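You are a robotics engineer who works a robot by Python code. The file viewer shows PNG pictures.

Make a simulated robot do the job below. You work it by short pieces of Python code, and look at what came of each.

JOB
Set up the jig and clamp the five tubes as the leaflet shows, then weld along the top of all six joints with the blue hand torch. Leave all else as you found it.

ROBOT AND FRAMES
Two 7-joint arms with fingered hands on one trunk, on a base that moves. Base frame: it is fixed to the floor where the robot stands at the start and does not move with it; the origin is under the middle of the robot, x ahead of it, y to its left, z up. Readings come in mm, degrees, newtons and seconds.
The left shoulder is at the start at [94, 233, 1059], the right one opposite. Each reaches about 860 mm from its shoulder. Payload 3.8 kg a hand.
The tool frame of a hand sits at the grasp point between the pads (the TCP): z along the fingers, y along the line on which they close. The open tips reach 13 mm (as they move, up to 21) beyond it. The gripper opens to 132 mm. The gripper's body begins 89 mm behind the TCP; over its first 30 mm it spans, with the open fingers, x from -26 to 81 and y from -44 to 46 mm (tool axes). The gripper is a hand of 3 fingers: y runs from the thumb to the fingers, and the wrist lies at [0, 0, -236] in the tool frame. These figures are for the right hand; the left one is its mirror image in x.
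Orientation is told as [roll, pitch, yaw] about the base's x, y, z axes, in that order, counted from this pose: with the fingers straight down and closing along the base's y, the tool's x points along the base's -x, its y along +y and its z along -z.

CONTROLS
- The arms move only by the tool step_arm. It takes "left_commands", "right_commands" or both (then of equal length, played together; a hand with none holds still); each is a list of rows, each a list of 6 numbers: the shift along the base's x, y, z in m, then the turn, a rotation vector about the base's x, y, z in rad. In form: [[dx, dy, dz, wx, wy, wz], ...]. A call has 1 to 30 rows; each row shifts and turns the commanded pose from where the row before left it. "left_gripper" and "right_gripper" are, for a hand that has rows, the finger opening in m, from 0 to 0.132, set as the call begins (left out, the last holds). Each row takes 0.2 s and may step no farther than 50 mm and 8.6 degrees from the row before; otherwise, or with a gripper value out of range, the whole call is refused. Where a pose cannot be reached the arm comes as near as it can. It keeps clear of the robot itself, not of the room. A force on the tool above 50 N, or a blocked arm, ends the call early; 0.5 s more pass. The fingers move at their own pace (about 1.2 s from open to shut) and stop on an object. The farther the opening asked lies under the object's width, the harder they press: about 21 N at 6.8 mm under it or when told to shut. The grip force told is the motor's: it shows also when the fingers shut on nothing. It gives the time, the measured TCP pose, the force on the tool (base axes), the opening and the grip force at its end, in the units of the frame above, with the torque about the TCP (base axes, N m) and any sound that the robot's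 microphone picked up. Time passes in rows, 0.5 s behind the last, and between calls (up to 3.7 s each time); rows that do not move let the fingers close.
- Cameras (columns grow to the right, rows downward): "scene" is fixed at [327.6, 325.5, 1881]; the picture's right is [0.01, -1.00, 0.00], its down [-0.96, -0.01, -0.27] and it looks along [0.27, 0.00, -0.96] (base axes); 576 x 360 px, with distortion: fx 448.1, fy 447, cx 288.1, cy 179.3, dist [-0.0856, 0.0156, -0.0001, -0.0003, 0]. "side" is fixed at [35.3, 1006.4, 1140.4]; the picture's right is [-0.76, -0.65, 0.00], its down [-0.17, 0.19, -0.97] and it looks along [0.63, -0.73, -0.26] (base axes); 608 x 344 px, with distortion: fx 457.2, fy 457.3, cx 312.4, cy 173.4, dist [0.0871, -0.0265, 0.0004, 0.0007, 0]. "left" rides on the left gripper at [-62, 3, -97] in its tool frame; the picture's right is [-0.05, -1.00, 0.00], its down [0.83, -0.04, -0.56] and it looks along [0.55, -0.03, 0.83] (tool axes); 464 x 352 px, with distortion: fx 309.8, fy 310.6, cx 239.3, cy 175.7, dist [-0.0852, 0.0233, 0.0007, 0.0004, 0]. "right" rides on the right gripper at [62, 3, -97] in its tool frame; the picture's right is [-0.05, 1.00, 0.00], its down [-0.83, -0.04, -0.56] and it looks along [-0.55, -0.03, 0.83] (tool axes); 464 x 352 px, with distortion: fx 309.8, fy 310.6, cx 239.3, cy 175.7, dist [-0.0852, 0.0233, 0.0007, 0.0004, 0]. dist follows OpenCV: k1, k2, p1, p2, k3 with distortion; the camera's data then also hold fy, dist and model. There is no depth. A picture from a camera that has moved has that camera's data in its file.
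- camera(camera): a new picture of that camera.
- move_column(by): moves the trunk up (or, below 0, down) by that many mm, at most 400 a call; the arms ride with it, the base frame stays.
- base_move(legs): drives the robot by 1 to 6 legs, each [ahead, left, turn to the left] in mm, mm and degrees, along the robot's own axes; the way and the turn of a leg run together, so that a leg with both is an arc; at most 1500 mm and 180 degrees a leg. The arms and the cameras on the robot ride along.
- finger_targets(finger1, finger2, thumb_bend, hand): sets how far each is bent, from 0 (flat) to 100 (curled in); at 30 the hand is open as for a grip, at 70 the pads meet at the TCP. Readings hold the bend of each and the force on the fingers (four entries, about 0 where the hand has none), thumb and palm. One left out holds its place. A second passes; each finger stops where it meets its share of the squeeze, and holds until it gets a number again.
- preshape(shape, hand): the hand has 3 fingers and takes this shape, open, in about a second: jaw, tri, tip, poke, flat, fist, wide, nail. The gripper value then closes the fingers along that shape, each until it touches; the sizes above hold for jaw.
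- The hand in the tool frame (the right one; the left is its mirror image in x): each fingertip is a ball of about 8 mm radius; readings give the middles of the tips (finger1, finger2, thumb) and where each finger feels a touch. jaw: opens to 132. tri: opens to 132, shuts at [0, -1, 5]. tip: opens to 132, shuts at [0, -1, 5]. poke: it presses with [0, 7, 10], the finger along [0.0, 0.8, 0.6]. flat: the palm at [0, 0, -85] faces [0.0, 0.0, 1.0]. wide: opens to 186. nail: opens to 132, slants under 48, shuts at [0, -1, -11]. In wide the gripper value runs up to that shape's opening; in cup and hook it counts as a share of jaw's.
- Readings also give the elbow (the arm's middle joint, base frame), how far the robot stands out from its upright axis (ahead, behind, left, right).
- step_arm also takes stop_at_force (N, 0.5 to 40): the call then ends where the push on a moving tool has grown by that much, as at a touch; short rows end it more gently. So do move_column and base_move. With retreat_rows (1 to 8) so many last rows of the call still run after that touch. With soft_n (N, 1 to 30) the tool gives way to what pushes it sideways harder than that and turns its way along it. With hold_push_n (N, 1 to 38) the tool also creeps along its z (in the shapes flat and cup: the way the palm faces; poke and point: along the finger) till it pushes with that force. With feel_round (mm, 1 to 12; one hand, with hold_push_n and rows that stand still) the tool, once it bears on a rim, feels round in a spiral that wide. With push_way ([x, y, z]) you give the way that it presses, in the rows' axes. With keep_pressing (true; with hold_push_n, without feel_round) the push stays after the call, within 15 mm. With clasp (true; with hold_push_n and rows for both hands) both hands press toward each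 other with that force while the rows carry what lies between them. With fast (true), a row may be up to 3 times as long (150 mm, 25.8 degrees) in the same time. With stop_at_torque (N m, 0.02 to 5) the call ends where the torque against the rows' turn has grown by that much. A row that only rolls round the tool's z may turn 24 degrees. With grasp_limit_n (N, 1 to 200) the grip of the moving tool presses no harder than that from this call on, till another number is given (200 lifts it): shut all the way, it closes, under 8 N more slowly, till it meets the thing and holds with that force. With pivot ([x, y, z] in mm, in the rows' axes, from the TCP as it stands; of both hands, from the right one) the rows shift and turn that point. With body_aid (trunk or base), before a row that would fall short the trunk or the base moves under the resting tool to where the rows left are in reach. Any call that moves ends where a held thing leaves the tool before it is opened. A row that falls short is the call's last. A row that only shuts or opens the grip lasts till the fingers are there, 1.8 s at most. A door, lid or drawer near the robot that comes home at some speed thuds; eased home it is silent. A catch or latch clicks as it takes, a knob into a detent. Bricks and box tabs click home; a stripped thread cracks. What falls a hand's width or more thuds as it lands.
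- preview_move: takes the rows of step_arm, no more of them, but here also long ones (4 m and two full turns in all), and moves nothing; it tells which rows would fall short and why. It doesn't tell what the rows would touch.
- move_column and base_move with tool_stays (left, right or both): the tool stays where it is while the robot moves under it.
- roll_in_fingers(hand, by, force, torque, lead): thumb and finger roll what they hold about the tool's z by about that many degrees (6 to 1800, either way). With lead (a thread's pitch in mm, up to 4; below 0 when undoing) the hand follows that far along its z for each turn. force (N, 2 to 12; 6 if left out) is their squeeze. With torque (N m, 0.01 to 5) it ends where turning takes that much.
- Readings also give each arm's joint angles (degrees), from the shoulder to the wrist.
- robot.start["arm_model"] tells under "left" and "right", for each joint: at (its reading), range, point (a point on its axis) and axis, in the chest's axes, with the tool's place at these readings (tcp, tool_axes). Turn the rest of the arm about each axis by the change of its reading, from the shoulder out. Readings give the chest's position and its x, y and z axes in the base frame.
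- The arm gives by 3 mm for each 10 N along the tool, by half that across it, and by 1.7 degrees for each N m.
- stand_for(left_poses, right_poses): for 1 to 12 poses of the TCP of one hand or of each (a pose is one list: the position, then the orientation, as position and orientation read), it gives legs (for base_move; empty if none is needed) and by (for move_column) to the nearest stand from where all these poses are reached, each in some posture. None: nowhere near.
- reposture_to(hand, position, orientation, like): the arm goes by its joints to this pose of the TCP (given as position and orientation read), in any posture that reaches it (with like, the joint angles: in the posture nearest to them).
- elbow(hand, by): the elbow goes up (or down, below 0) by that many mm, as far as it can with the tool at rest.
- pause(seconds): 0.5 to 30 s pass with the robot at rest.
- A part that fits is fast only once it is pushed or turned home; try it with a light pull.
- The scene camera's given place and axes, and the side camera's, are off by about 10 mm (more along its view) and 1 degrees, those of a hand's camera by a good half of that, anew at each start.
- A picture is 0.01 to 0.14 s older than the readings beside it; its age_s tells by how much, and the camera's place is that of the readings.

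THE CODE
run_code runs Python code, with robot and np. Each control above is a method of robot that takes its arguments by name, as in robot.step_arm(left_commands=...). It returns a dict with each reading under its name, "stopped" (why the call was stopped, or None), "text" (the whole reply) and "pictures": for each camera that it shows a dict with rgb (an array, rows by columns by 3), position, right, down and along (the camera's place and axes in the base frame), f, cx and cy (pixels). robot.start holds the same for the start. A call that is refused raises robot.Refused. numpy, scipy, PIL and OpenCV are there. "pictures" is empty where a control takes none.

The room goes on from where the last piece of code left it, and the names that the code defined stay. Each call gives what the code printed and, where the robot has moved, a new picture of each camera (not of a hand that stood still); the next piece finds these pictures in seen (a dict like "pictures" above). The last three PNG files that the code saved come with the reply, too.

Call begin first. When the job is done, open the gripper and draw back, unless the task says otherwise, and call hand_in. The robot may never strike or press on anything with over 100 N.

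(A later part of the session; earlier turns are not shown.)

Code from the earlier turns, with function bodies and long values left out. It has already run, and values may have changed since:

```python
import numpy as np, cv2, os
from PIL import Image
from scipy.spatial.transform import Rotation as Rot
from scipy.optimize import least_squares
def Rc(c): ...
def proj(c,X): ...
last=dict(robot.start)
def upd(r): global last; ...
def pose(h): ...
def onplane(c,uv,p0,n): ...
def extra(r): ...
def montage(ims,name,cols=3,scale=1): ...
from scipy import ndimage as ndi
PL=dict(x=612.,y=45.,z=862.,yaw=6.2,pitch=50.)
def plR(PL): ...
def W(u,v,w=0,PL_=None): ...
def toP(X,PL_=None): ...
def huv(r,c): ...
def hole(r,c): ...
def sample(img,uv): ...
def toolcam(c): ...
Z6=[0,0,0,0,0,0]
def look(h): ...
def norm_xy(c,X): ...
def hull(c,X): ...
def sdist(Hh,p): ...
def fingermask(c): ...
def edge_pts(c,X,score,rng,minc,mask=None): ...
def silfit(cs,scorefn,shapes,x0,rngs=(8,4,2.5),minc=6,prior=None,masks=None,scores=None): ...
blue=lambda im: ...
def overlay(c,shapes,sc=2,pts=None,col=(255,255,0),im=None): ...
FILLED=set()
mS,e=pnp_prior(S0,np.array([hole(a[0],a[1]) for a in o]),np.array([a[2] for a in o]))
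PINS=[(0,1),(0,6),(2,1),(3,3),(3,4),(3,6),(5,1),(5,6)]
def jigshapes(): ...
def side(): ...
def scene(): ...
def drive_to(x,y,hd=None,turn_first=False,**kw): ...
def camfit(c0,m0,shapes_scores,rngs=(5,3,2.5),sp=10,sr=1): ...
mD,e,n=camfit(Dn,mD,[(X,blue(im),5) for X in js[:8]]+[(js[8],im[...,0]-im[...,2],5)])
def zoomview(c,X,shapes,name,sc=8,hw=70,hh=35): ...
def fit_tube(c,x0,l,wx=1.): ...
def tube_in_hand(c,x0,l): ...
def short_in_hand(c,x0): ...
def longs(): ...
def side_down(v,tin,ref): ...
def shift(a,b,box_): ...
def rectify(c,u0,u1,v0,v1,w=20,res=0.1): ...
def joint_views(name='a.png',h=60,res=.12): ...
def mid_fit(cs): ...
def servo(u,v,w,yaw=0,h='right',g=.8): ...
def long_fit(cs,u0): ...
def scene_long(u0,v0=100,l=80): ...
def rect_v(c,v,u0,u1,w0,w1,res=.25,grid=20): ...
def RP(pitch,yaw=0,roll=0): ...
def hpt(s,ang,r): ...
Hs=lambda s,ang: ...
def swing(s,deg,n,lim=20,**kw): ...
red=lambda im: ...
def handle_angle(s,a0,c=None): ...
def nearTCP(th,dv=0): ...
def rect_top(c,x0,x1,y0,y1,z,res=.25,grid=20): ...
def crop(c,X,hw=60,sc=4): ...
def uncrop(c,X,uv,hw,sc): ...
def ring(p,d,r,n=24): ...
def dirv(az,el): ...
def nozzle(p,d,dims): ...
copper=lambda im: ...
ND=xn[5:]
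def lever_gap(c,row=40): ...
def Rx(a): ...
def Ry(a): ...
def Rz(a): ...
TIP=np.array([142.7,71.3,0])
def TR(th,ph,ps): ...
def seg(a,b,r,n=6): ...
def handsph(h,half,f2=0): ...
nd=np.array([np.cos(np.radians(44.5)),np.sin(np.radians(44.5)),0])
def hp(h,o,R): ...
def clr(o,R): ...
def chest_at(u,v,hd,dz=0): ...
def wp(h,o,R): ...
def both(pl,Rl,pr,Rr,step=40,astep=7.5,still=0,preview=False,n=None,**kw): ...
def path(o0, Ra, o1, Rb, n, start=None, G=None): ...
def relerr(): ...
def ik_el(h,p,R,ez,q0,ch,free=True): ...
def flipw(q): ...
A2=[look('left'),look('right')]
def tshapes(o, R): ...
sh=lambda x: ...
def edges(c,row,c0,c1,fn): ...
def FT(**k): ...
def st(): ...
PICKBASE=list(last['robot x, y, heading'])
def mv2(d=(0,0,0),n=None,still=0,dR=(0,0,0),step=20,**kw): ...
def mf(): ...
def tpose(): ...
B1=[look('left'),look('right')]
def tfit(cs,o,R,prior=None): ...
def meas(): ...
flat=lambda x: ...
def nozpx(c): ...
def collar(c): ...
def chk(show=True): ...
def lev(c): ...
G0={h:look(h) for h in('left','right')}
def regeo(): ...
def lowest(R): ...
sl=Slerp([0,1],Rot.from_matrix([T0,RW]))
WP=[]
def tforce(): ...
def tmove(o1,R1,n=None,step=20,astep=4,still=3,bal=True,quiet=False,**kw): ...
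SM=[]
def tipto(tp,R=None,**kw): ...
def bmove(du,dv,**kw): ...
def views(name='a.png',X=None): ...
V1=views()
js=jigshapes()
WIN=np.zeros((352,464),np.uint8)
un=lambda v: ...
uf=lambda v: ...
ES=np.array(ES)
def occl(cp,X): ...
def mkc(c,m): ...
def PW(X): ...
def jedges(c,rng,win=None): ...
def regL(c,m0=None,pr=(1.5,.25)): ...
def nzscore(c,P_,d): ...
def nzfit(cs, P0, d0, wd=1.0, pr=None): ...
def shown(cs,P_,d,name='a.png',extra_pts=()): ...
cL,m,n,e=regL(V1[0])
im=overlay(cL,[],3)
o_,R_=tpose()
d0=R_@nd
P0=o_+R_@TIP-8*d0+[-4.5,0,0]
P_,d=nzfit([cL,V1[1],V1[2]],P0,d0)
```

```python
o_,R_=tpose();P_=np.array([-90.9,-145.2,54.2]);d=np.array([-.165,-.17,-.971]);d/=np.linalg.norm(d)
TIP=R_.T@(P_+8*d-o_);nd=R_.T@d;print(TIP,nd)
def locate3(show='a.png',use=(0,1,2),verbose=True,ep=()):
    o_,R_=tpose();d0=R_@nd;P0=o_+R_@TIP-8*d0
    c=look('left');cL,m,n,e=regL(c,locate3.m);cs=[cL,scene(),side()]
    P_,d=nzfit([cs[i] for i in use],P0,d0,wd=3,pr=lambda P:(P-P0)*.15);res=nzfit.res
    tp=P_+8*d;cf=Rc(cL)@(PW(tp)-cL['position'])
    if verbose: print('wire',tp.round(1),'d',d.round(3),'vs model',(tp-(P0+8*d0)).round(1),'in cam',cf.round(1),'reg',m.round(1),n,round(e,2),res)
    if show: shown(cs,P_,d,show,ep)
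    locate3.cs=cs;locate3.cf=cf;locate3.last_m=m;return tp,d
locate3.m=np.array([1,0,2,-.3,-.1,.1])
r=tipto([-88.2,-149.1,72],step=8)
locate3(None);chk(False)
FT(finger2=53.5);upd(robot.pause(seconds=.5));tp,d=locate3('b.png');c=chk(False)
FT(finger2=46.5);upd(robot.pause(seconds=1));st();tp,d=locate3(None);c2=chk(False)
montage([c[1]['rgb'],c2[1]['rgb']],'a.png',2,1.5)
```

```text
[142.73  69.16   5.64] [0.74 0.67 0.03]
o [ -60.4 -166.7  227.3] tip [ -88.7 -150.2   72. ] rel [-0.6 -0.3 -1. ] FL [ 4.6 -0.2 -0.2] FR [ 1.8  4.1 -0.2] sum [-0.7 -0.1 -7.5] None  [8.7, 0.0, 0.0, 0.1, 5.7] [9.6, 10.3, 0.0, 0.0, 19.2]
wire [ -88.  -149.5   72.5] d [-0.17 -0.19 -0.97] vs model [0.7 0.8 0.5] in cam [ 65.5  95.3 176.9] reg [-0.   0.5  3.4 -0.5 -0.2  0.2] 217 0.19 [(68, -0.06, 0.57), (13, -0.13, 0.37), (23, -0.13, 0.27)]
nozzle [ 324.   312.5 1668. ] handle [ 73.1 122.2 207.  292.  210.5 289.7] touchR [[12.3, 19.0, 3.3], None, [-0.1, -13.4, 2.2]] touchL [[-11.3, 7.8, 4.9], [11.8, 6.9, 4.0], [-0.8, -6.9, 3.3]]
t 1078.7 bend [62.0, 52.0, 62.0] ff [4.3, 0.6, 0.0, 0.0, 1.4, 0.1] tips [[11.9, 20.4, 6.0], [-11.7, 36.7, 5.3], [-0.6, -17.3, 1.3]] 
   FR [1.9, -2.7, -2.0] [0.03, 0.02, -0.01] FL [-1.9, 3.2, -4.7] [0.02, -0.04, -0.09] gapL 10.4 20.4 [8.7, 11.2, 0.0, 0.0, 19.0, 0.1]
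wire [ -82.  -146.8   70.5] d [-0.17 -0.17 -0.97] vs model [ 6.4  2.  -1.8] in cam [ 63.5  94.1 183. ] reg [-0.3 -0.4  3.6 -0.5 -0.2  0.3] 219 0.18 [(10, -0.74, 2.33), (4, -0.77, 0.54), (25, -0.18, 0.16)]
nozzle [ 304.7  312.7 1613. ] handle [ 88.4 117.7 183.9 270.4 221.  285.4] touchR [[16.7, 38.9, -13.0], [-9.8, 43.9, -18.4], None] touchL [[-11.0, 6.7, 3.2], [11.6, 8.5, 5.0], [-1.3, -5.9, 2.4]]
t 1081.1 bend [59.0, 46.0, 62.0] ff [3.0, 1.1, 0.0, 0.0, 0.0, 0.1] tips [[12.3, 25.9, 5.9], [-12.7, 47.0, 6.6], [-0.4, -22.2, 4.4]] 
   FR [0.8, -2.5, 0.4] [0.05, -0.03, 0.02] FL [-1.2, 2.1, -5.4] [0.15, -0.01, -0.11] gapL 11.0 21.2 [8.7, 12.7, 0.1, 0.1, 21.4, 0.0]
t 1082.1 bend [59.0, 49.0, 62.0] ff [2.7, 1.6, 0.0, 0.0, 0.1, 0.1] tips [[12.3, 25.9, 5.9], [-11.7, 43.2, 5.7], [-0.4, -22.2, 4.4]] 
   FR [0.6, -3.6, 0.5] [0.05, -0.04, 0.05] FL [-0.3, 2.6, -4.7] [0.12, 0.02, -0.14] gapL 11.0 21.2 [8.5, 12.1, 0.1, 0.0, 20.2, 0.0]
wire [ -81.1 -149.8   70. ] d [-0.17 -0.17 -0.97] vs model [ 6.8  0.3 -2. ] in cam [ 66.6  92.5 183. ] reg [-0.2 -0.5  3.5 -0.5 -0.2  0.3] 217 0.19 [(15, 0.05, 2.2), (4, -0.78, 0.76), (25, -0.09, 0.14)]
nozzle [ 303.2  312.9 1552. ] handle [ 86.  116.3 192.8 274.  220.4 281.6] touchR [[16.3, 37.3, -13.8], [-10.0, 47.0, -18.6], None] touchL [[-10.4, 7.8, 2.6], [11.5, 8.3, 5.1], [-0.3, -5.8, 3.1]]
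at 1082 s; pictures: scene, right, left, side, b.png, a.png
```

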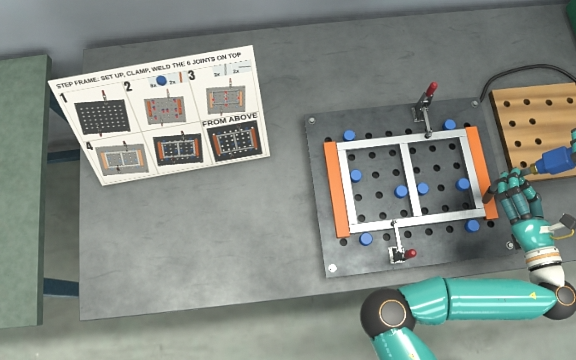

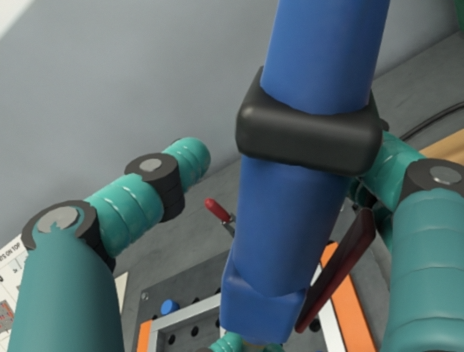

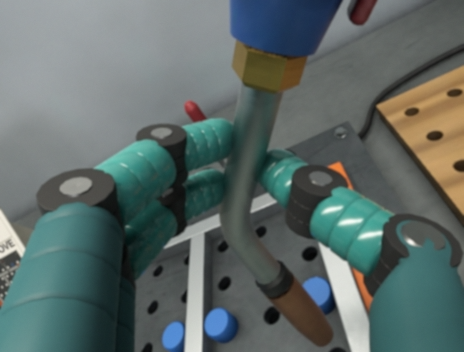

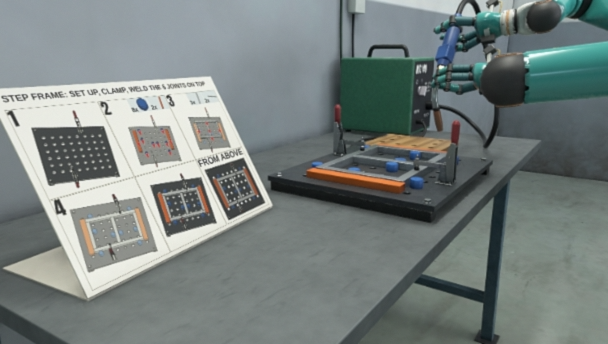

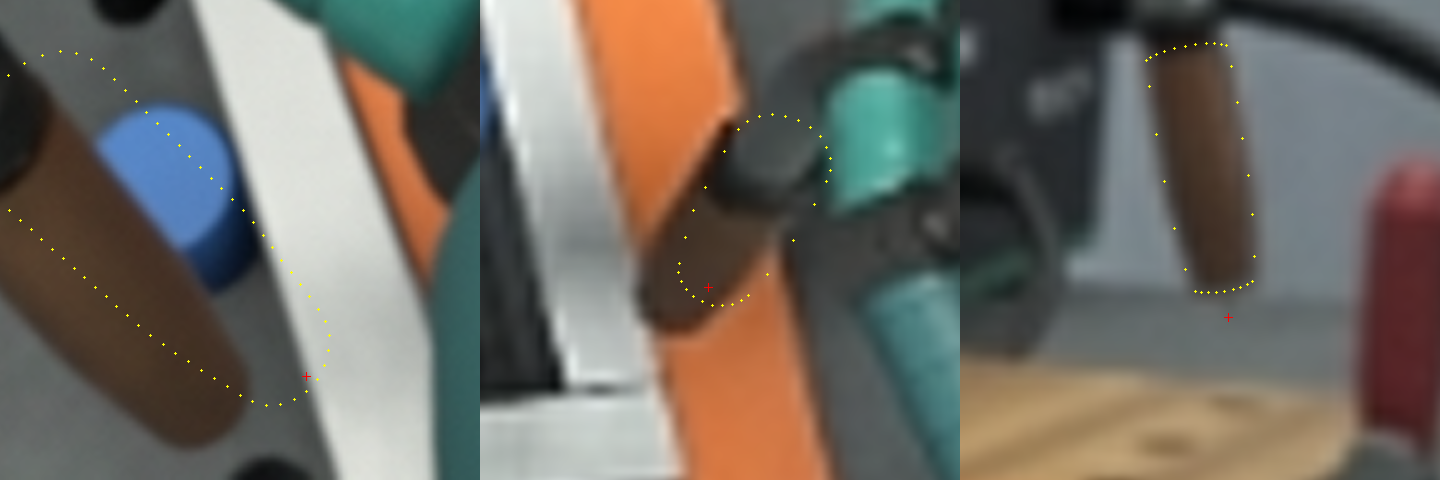

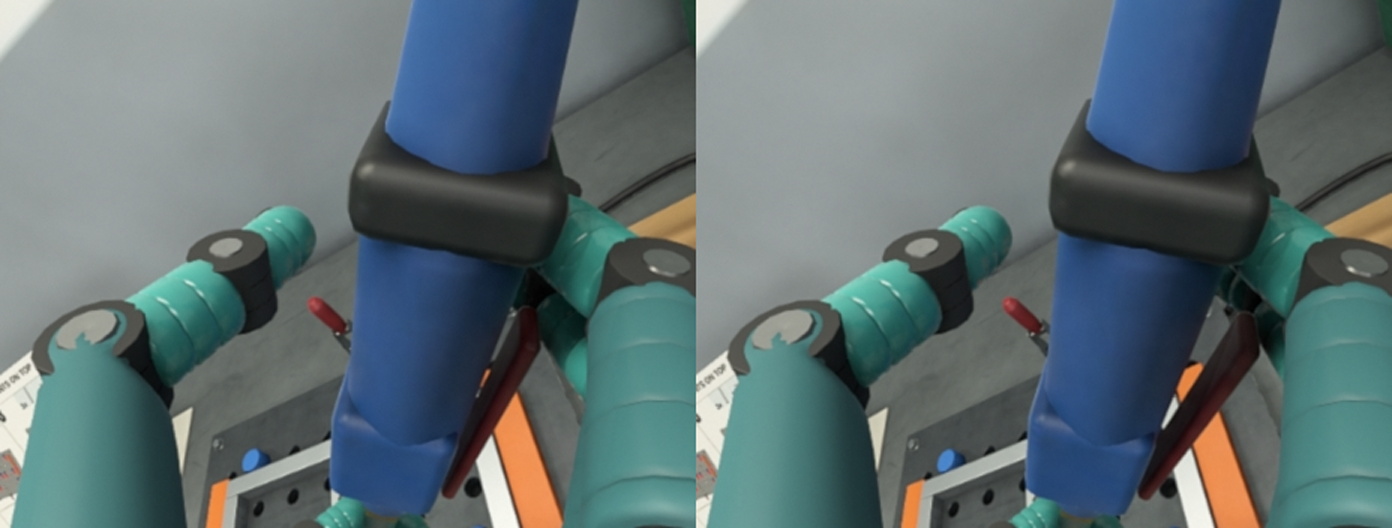

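```python
def hfit(c,x0):
    # handle axis in right tool frame: y,z at x=0 and slopes
    t=toolcam(c);sc=blue(c['rgb'].astype(float))
    def sh(x):
        d=np.array([1,x[2]/100,x[3]/100]);d/=np.linalg.norm(d);p=np.array([0,x[0],x[1]])
        return [np.vstack([ring(p-d*33,d,17.4),ring(p+d*14,d,17.4)])]
    t['hand']='right'
    x,e,n=silfit([t],blue,sh,x0,rngs=(10,5,2.5),minc=4,prior=lambda x:(x[2:]-np.array(x0[2:]))*.5)
    return x,e,n,overlay(t,sh(x),2)
def lmom():
    R=pose('left')[1];return (np.array(last['left_moment'])@R).round(2)
def rstat(): 
    fl,fr=tforce();print('FL',fl.round(1),'FR',fr.round(1),'ML(tool)',lmom(),'ff',last['right_finger forces'][:5],last['left_finger forces'][:5],'gapL',last['left_finger_gap'],'touch',last.get('right_touch'))
def mvR(dt,n=None,still=3):
    d=pose('right')[1]@np.array(dt,float);n=n or max(1,int(np.linalg.norm(d)/2))
    r=upd(robot.step_arm(left_commands=[Z6]*(n+still),right_commands=[list(np.r_[d/1000/n,0,0,0])]*n+[Z6]*still))
    if r['stopped'] or extra(r): print('!!',r['stopped'],extra(r))
    rstat();return r
ims=[]
x,e,n,im=hfit(look('right'),[20,-25,14,-15]);print(x,e,n);ims.append(im)
for k in range(2):
    mvR([0,-8,6])
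    x,e,n,im=hfit(look('right'),[x[0],x[1],x[2]-5.7,x[3]+4]);print(x,e,n,nozpx(look('left')));ims.append(im)
ims.append(overlay(look('left'),[],2))
montage(ims,'a.png',2,.75)
```

```text
[ 15.78 -25.04  12.8  -14.35] 0.4031737974578794 87
FL [ 6.8 -0.6 -0.3] FR [-0.3  4.7 -0.7] ML(tool) [ 0.1  -0.05  0.06] ff [2.9, 2.0, 0.0, 0.0, 0.1] [8.8, 11.4, 0.0, 0.0, 19.0] gapL 10.5 touch [[14.3, 35.9, -15.4], [-10.5, 46.6, -19.7], None]
[ 16.66 -22.74   8.57   1.77] 0.20847679436538447 94 [ 310.7  317.9 1710. ]
FL [ 7.5 -1.3 -0.1] FR [-1.3  5.1 -0.5] ML(tool) [ 0.07 -0.03 -0.01] ff [3.0, 2.0, 0.0, 0.0, 0.0] [9.3, 11.1, 0.0, 0.0, 18.3] gapL 10.4 touch [[12.2, 34.5, -15.8], [-11.7, 47.0, -19.4], None]
[ 17.48 -23.56   4.04   4.89] 0.17276654120630128 90 [ 318.7  321.2 1897. ]
at 1085 s; pictures: scene, right, side, a.png
```

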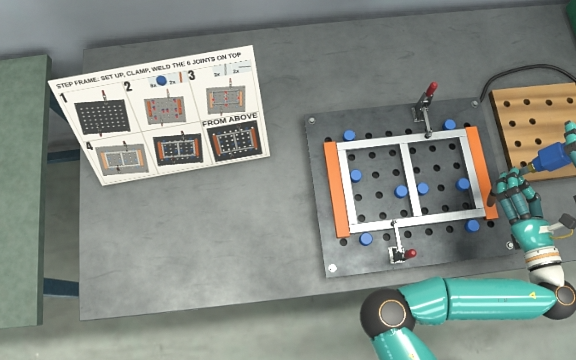

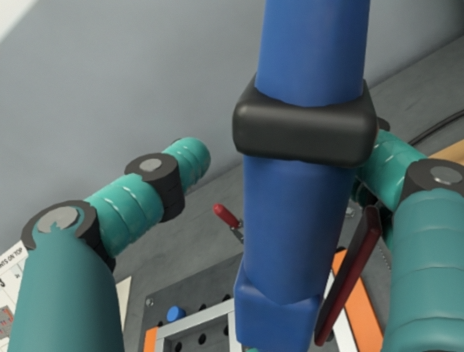

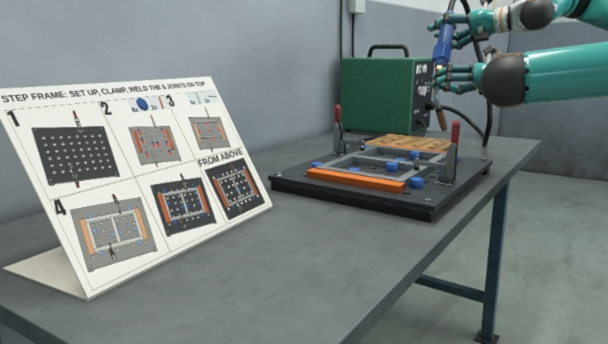

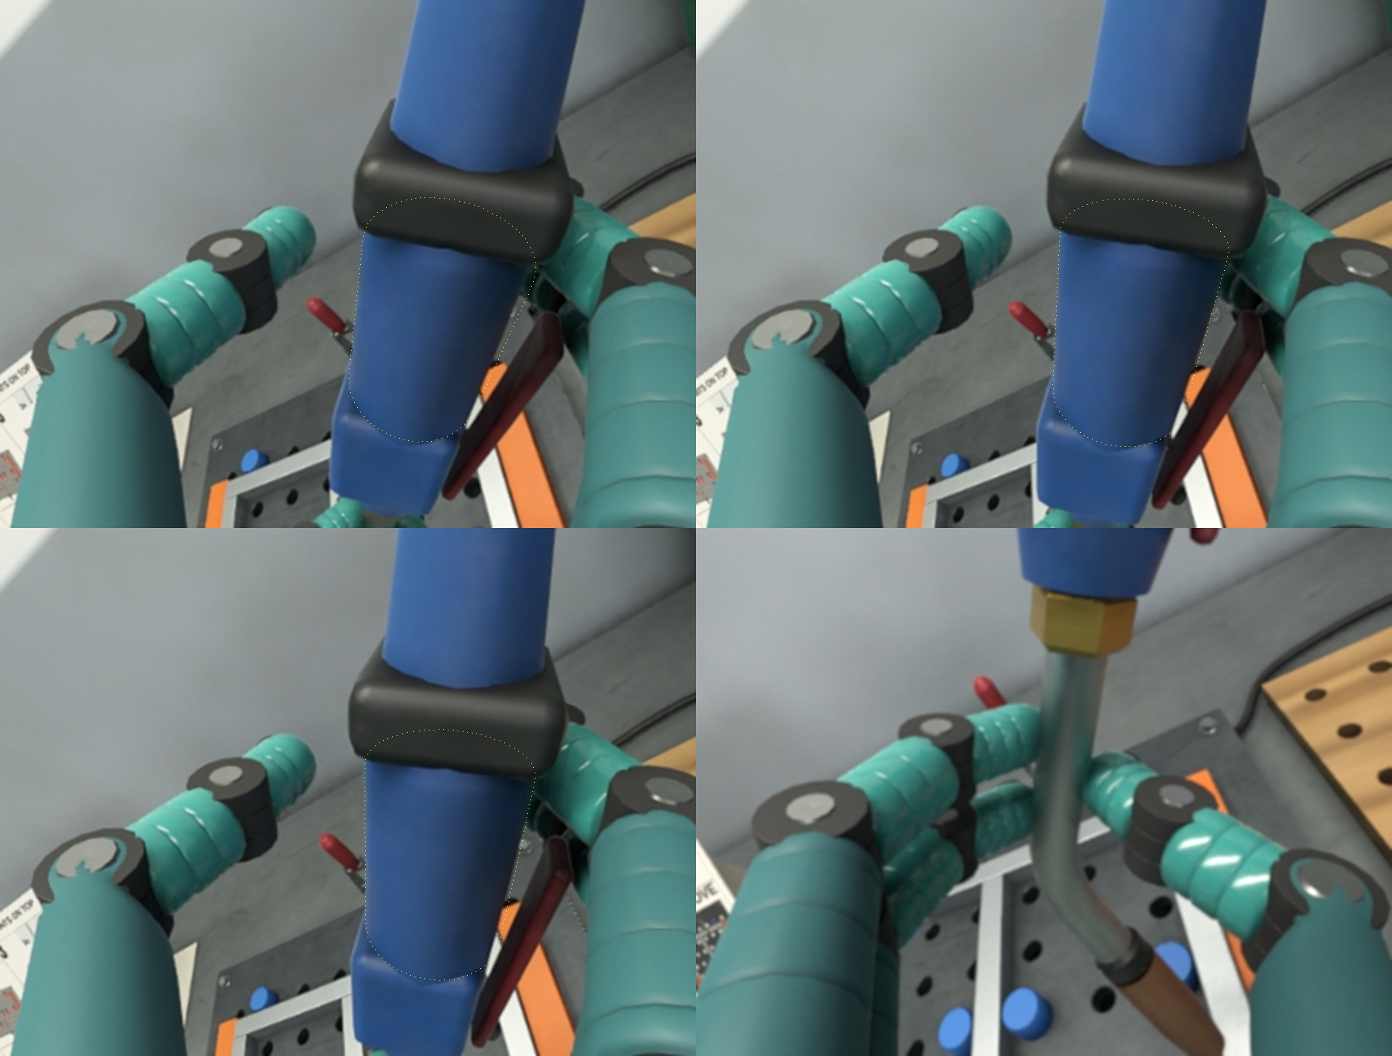

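```python
cr=look('right')
sets=[(B1[1],30),(A2[1],41),(G0['right'],62),(cr,62)]
montage([cv2.resize(c['rgb'][100:352,0:230],None,fx=3,fy=3,interpolation=cv2.INTER_CUBIC) for c,b in sets[:3]]+[cv2.resize(cr['rgb'][100:352,234:464],None,fx=3,fy=3,interpolation=cv2.INTER_CUBIC)],'a.png',2)
print(robot.start.keys());print({k:(v if k not in('left','right') else '') for k,v in robot.start['arm_model'].items()})
```

```text
dict_keys(['stopped', 'text', 'time_s', 'left_position', 'left_orientation', 'left_force', 'left_moment', 'left_finger_gap', 'left_finger_force', 'left_shape', 'left_bend', 'left_finger forces', 'left_fingertips', 'left_joint angles', 'left_elbow', 'right_position', 'right_orientation', 'right_force', 'right_moment', 'right_finger_gap', 'right_finger_force', 'right_shape', 'right_bend', 'right_finger forces', 'right_fingertips', 'right_joint angles', 'right_elbow', 'trunk travel left (down, up)', 'robot x, y, heading', 'stands out', 'chest position', 'chest axes', 'pictures', 'arm_model'])
{'left': '', 'right': ''}
at 1085 s; pictures: a.png
```

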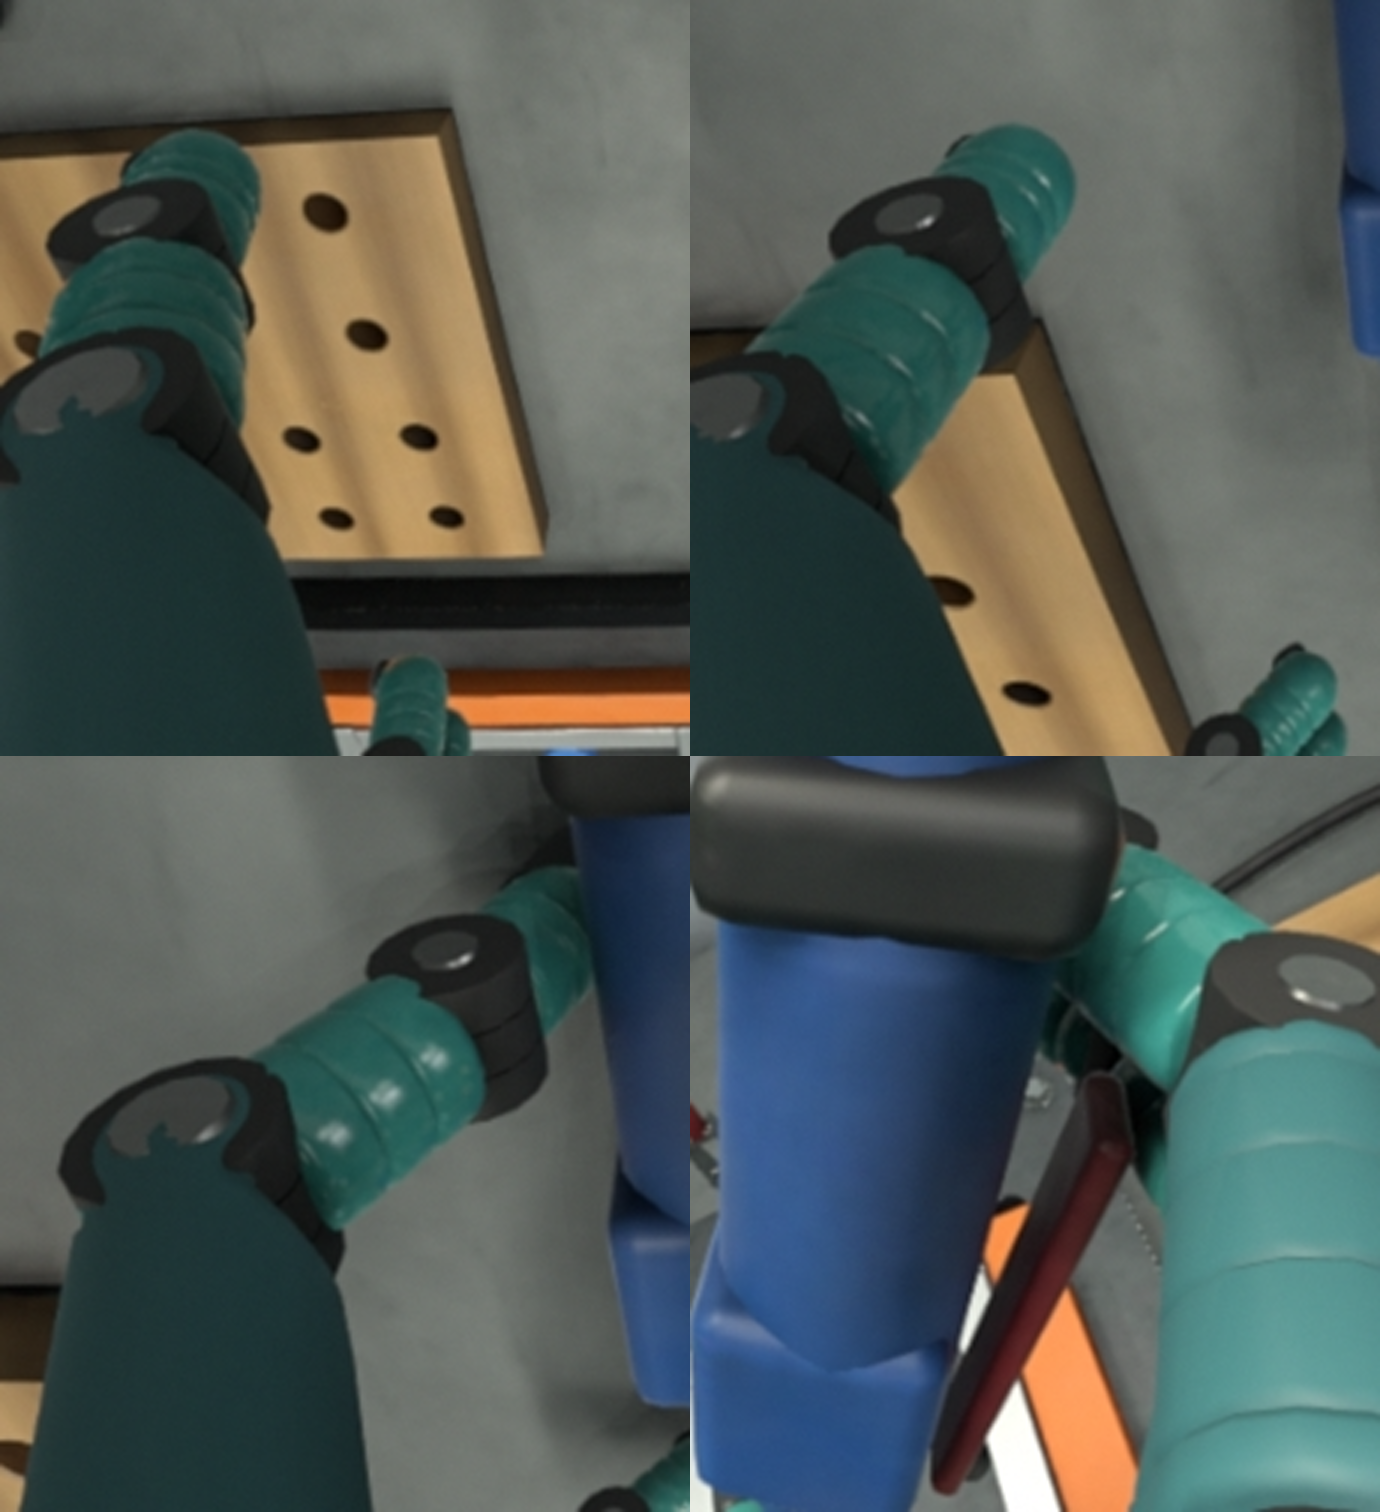

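```python
tr=toolcam(cr)
def jp(px,x): return onplane(tr,np.array(px,float),np.array([x,0,0.]),np.array([1.,0,0]))[1:].round(1)
for hw1,hw2 in((9,11),(11,13),(13,15)):
    print(hw1,hw2)
    for nm,dj,kn in(('30',(127/3,100+215/3),(80/3,100+388/3)),('41',((905-690)/3,100+213/3),((715-690)/3,100+400/3)),('62',(443/3,100+(950-756)/3),(166/3,100+(1115-756)/3))):
        a,b=jp(dj,hw1),jp(kn,hw2);print(' thumb',nm,a,b,np.linalg.norm(a-b).round(1))
    print(' f1 knuckle',jp((234+(1327-690)/3,100+(980-756)/3),12+hw2-2))
    print(' f1 G0',jp((352,122),12+hw1-1.5),jp((440,173),12+hw2-2),' f1 41',jp((426,127),12+hw1-1.5))
```

```text
9 11
 thumb 30 [-70.6 -17.5] [-56.4 -49.2] 34.7
 thumb 41 [-59.2 -18. ] [-60.9 -50.6] 32.6
 thumb 62 [-32.4 -16. ] [-50.1 -45.6] 34.5
 f1 knuckle [ 50.  -45.7]
 f1 G0 [ 37.4 -11.1] [ 48.8 -44.9]  f1 41 [ 60.  -16.6]
11 13
 thumb 30 [-67.9 -20.8] [-54.2 -51.4] 33.5
 thumb 41 [-57.  -21.2] [-58.4 -52.7] 31.5
 thumb 62 [-31.1 -19.3] [-48.1 -47.9] 33.3
 f1 knuckle [ 47.7 -48.5]
 f1 G0 [ 35.8 -15.4] [ 46.6 -47.8]  f1 41 [ 57.4 -20.7]
13 15
 thumb 30 [-65.2 -24. ] [-51.9 -53.5] 32.4
 thumb 41 [-54.7 -24.4] [-56.  -54.8] 30.4
 thumb 62 [-29.8 -22.6] [-46.1 -50.2] 32.1
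 f1 knuckle [ 45.5 -51.4]
 f1 G0 [ 34.2 -19.7] [ 44.5 -50.6]  f1 41 [ 54.7 -24.7]
at 1085 s; pictures: none, as the robot has not moved
```

```python
regeo();mvR([0,-3,0])
regeo()
bmove(0,-160);rstat()
X,Y,H=last['robot x, y, heading'];r=drive_to(PICKBASE[0],PICKBASE[1]);upd(robot.pause(seconds=.6));rstat()
o_,R_=tpose();print(o_,o_+R_@TIP)
x,e,n,im=hfit(look('right'),[17.5,-23.5,2,5]);print(x,e)
r=tmove(WP[4][0]+[0,0,15],WP[4][1],step=10,astep=2.5);rstat()
x,e,n,im=hfit(look('right'),[17.5,-23.5,2,5]);print(x,e)
montage([im,overlay(look('left'),[],2)],'a.png',2,.75)
```

```text
[-109.71  -12.54  -19.06]
FL [ 7.4 -1.1 -0.1] FR [-1.3  5.4 -0.6] ML(tool) [ 0.07 -0.02 -0.04] ff [2.9, 2.2, 0.0, 0.0, 0.1] [9.7, 11.3, 0.1, 0.1, 18.4] gapL 10.6 touch [[12.4, 34.6, -16.1], [-11.1, 47.4, -20.1], None]
[-110.42  -16.33  -16.49]
base [2.4, -376.8, 7.5] None 
tip [ -87.9 -310.    70.5] FL [ 5.8 -0.7 -0.3] FR [ 0.4  4.2 -0.4] sum [-0.4  0.2 -7.2] [2.4, 1.9, 0.0, 0.1, 0.0] [[12.3, 25.9, 5.9], [-11.6, 42.8, 6.1], [-0.4, -22.2, 4.4]]
FL [ 5.8 -0.7 -0.3] FR [ 0.4  4.2 -0.4] ML(tool) [ 0.11 -0.03  0.03] ff [2.4, 1.9, 0.0, 0.1, 0.0] [9.0, 11.5, 0.0, 0.0, 18.8] gapL 10.8 touch [[13.4, 35.7, -14.7], [-11.2, 47.2, -21.6], None]
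base [15.6, -532.4, 7.5] None 
FL [ 5.6 -0.5 -0.2] FR [ 1.1  3.8 -0.2] ML(tool) [ 0.11 -0.02  0.03] ff [2.3, 2.0, 0.0, 0.0, 0.0] [8.6, 11.4, 0.1, 0.1, 18.2] gapL 10.5 touch [[12.8, 35.1, -14.9], [-11.7, 47.0, -20.0], None]
[ -62.6  -481.28  225.43] [ -91.06 -465.07   70.15]
[ 17.1  -22.57   3.02  -0.67] 0.18800200642208664
o [-100.3 -484.4  146.7] tip [-158.2 -430.2    9.2] rel [-1.3  2.  -2.7] FL [ 2.7  0.3 -0.7] FR [ 2.1  3.9 -1.4] sum [-0.5  0.2 -6.8] None  [3.2, 2.0, 0.0, 0.0, 0.1] [8.9, 11.1, 0.0, 0.0, 18.3]
FL [ 2.7  0.3 -0.7] FR [ 2.1  3.9 -1.4] ML(tool) [ 0.12 -0.03  0.02] ff [3.2, 2.0, 0.0, 0.0, 0.1] [8.9, 11.1, 0.0, 0.0, 18.3] gapL 10.3 touch [[14.1, 36.4, -14.4], [-10.5, 47.6, -21.7], None]
[ 17.06 -21.98   1.93  -0.32] 0.14564099582031423
at 1095 s; pictures: scene, right, left, side, a.png
```

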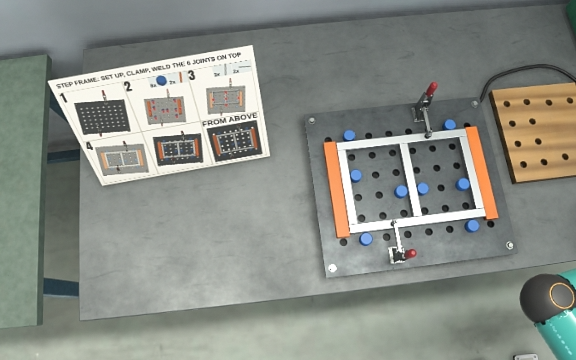

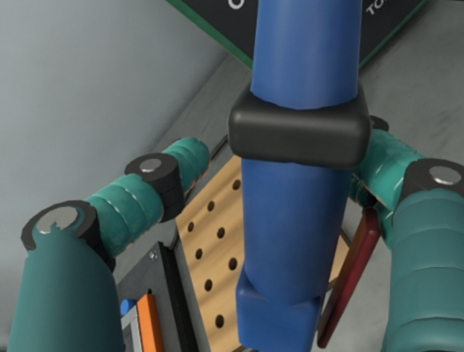

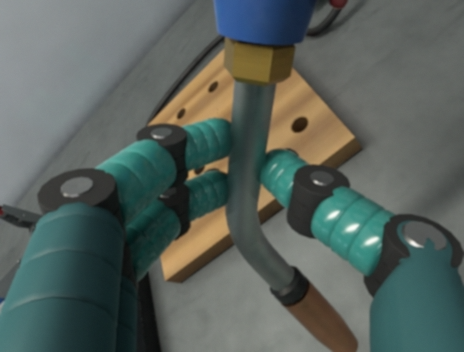

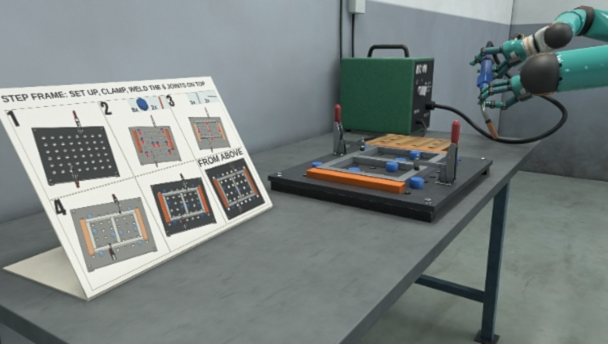

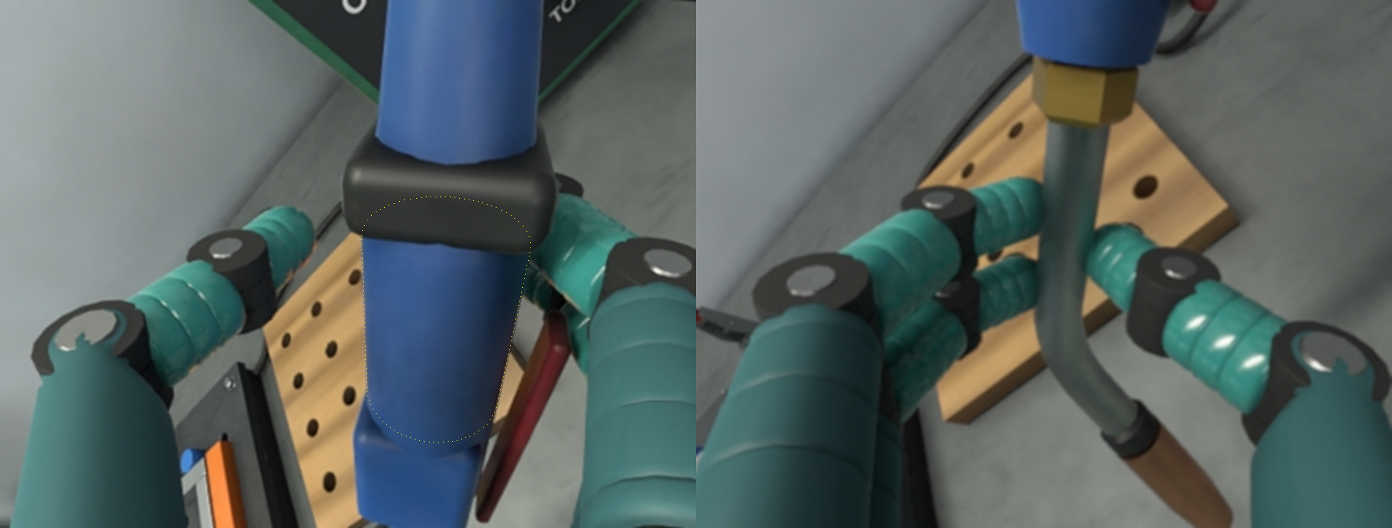

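```python
FT(finger2=38);upd(robot.pause(seconds=.6));rstat()
x,e,n,im=hfit(look('right'),x);print(x,e);ims=[im]
FT(thumb_bend=66);upd(robot.pause(seconds=.6));rstat()
x,e,n,im=hfit(look('right'),x);print(x,e);ims.append(im)
r=tmove(WP[3][0]+[0,0,10],WP[3][1],step=10,astep=2.5);rstat()
x,e,n,im=hfit(look('right'),x);print(x,e);ims.append(im)
montage(ims+[overlay(look('left'),[],2)],'a.png',2,.75)
```

```text
t 1095.9 bend [58.0, 38.0, 62.0] ff [4.8, 0.0, 0.1, 0.0, 0.0, 0.1] tips [[12.4, 27.1, 5.9], [-12.2, 60.8, 5.2], [-0.4, -22.2, 4.4]] 
   FR [-1.2, -0.8, -5.9] [0.15, -0.1, -0.01] FL [-0.8, 0.2, -1.9] [0.0, 0.07, -0.12] gapL 10.3 20.9 [8.4, 11.0, 0.0, 0.0, 18.5, 0.0]
FL [ 1.9  0.9 -0.7] FR [ 3.2  3.8 -1.2] ML(tool) [ 0.08 -0.02  0.04] ff [4.7, 0.1, 0.0, 0.1, 0.0] [8.4, 11.2, 0.1, 0.0, 18.5] gapL 10.3 touch [[13.9, 37.2, -13.6], None, None]
[ 18.57 -22.29   2.6   -0.58] 0.12394071338153347
t 1097.4 bend [58.0, 38.0, 65.0] ff [4.9, 0.0, 0.0, 0.0, 0.0, 0.0] tips [[12.4, 27.1, 5.9], [-12.5, 60.0, 6.2], [0.1, -16.1, 3.7]] 
   FR [-1.0, 0.8, -4.6] [0.16, -0.12, 0.0] FL [-0.3, -0.4, -1.2] [-0.04, 0.05, -0.1] gapL 10.5 20.9 [9.7, 10.9, 0.1, 0.0, 19.4, 0.0]
FL [ 1.6  0.7 -0.5] FR [ 3.2  3.8 -1.2] ML(tool) [0.11 0.02 0.03] ff [4.7, 0.0, 0.0, 0.1, 0.0] [9.7, 10.9, 0.0, 0.0, 19.4] gapL 10.5 touch [[13.9, 37.4, -14.5], None, None]
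[ 18.73 -22.53   2.54  -0.69] 0.10465168640013059
o [-106.3 -484.8  120.8] tip [-183.7 -408.7    5. ] rel [-0.6  0.6 -5.4] FL [ 2.2  0.5 -0.9] FR [ 1.3  4.1 -2.8] sum [-0.3 -0.4 -6.9] None  [5.1, 0.0, 0.0, 0.0, 0.1] [9.6, 11.0, 0.0, 0.0, 19.1]
FL [ 2.2  0.5 -0.9] FR [ 1.3  4.1 -2.8] ML(tool) [ 0.12 -0.   -0.01] ff [5.1, 0.0, 0.0, 0.0, 0.1] [9.6, 11.0, 0.0, 0.0, 19.1] gapL 10.5 touch [[12.6, 37.0, -14.2], None, None]
[ 19.07 -22.67   2.74  12.19] 0.14853066179524982
at 1100 s; pictures: scene, right, left, side, a.png
```

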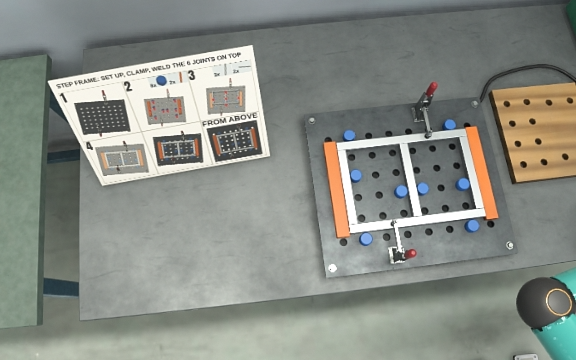

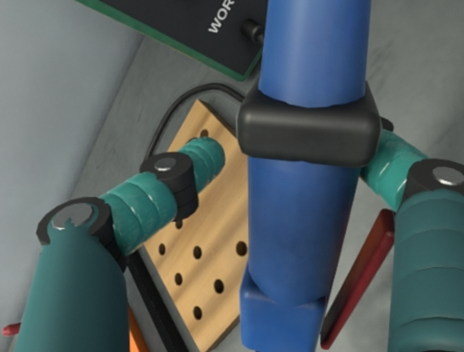

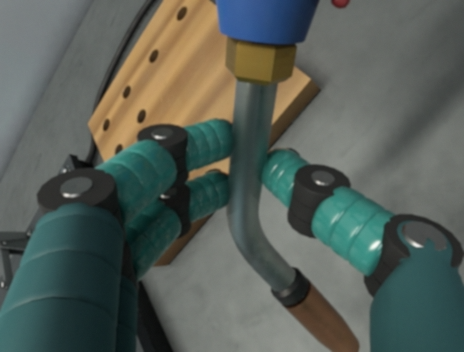

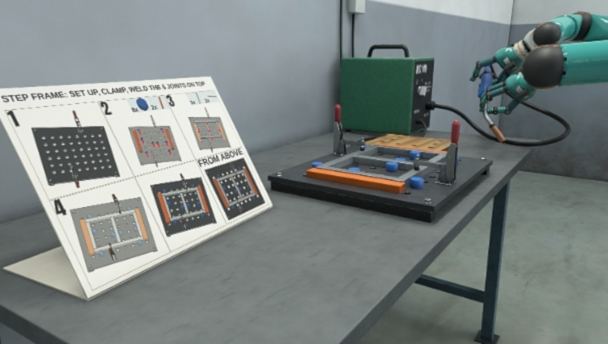

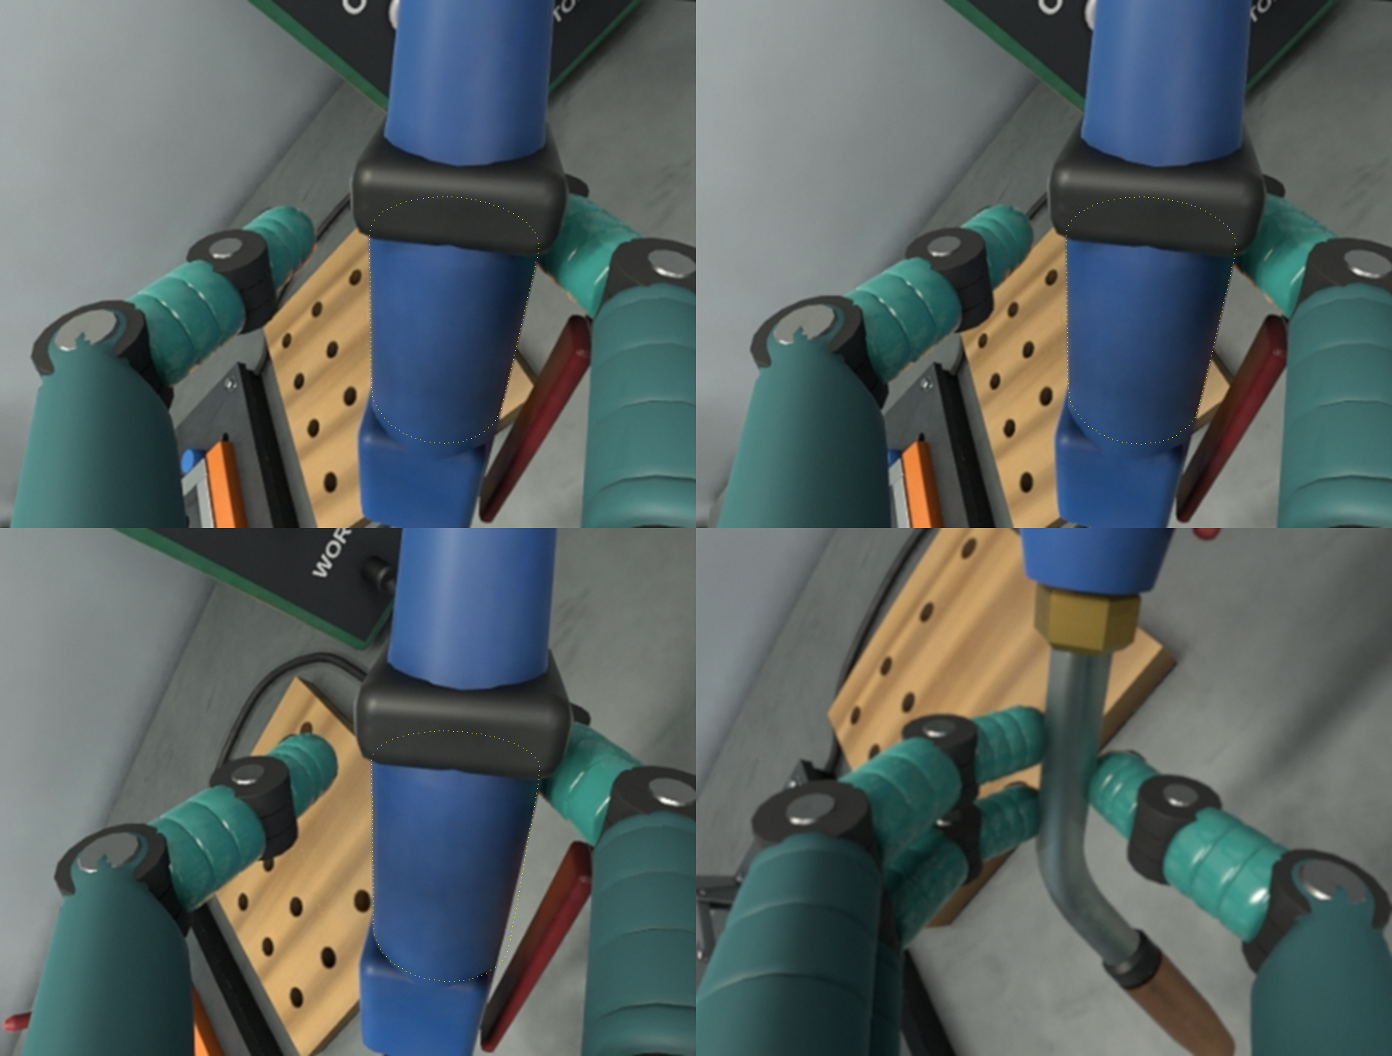

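```python
def wpf(f,up=0):
    R=sl(f).as_matrix();return np.array([-137+45*f,-485,-37.3+28+up-lowest(R)]),R
ims=[]
for f in(.58,.5,.42):
    r=tmove(*wpf(f,6),step=6,astep=1.5,quiet=True);rstat()
    x,e,n,im=hfit(look('right'),[x[0],x[1],2,0]);print(f,x,e);ims.append(im)
    if last['right_finger forces'][4]>.5 or r['stopped']: break
montage(ims+[overlay(look('left'),[],2)],'a.png',2,.75)
```

```text
FL [ 2.1  0.7 -1.1] FR [ 1.8  4.1 -2.8] ML(tool) [0.07 0.01 0.04] ff [5.1, 0.0, 0.0, 0.0, 0.0] [9.3, 11.0, 0.0, 0.0, 18.9] gapL 10.4 touch [[13.3, 37.2, -15.1], None, None]
0.58 [ 19.18 -22.41   1.8   12.61] 0.21033693527254776
FL [ 2.3  0.5 -1. ] FR [ 0.6  3.3 -3.7] ML(tool) [ 0.13  0.   -0.01] ff [4.8, 0.1, 0.0, 0.0, 0.0] [8.7, 11.1, 0.0, 0.0, 18.5] gapL 10.4 touch [[13.3, 36.6, -14.6], None, None]
0.5 [ 18.97 -21.99   3.09  10.94] 0.24089698350338007
FL [ 1.3  0.6 -1.1] FR [ 0.8  2.8 -3.9] ML(tool) [ 0.11 -0.01 -0.01] ff [4.7, 0.0, 0.1, 0.0, 0.1] [8.9, 10.9, 0.0, 0.0, 18.7] gapL 10.4 touch [[11.7, 31.5, -8.1], None, None]
0.42 [ 19.08 -26.22   1.41  -4.74] 0.5081607849145265
at 1106 s; pictures: scene, right, left, side, a.png
```

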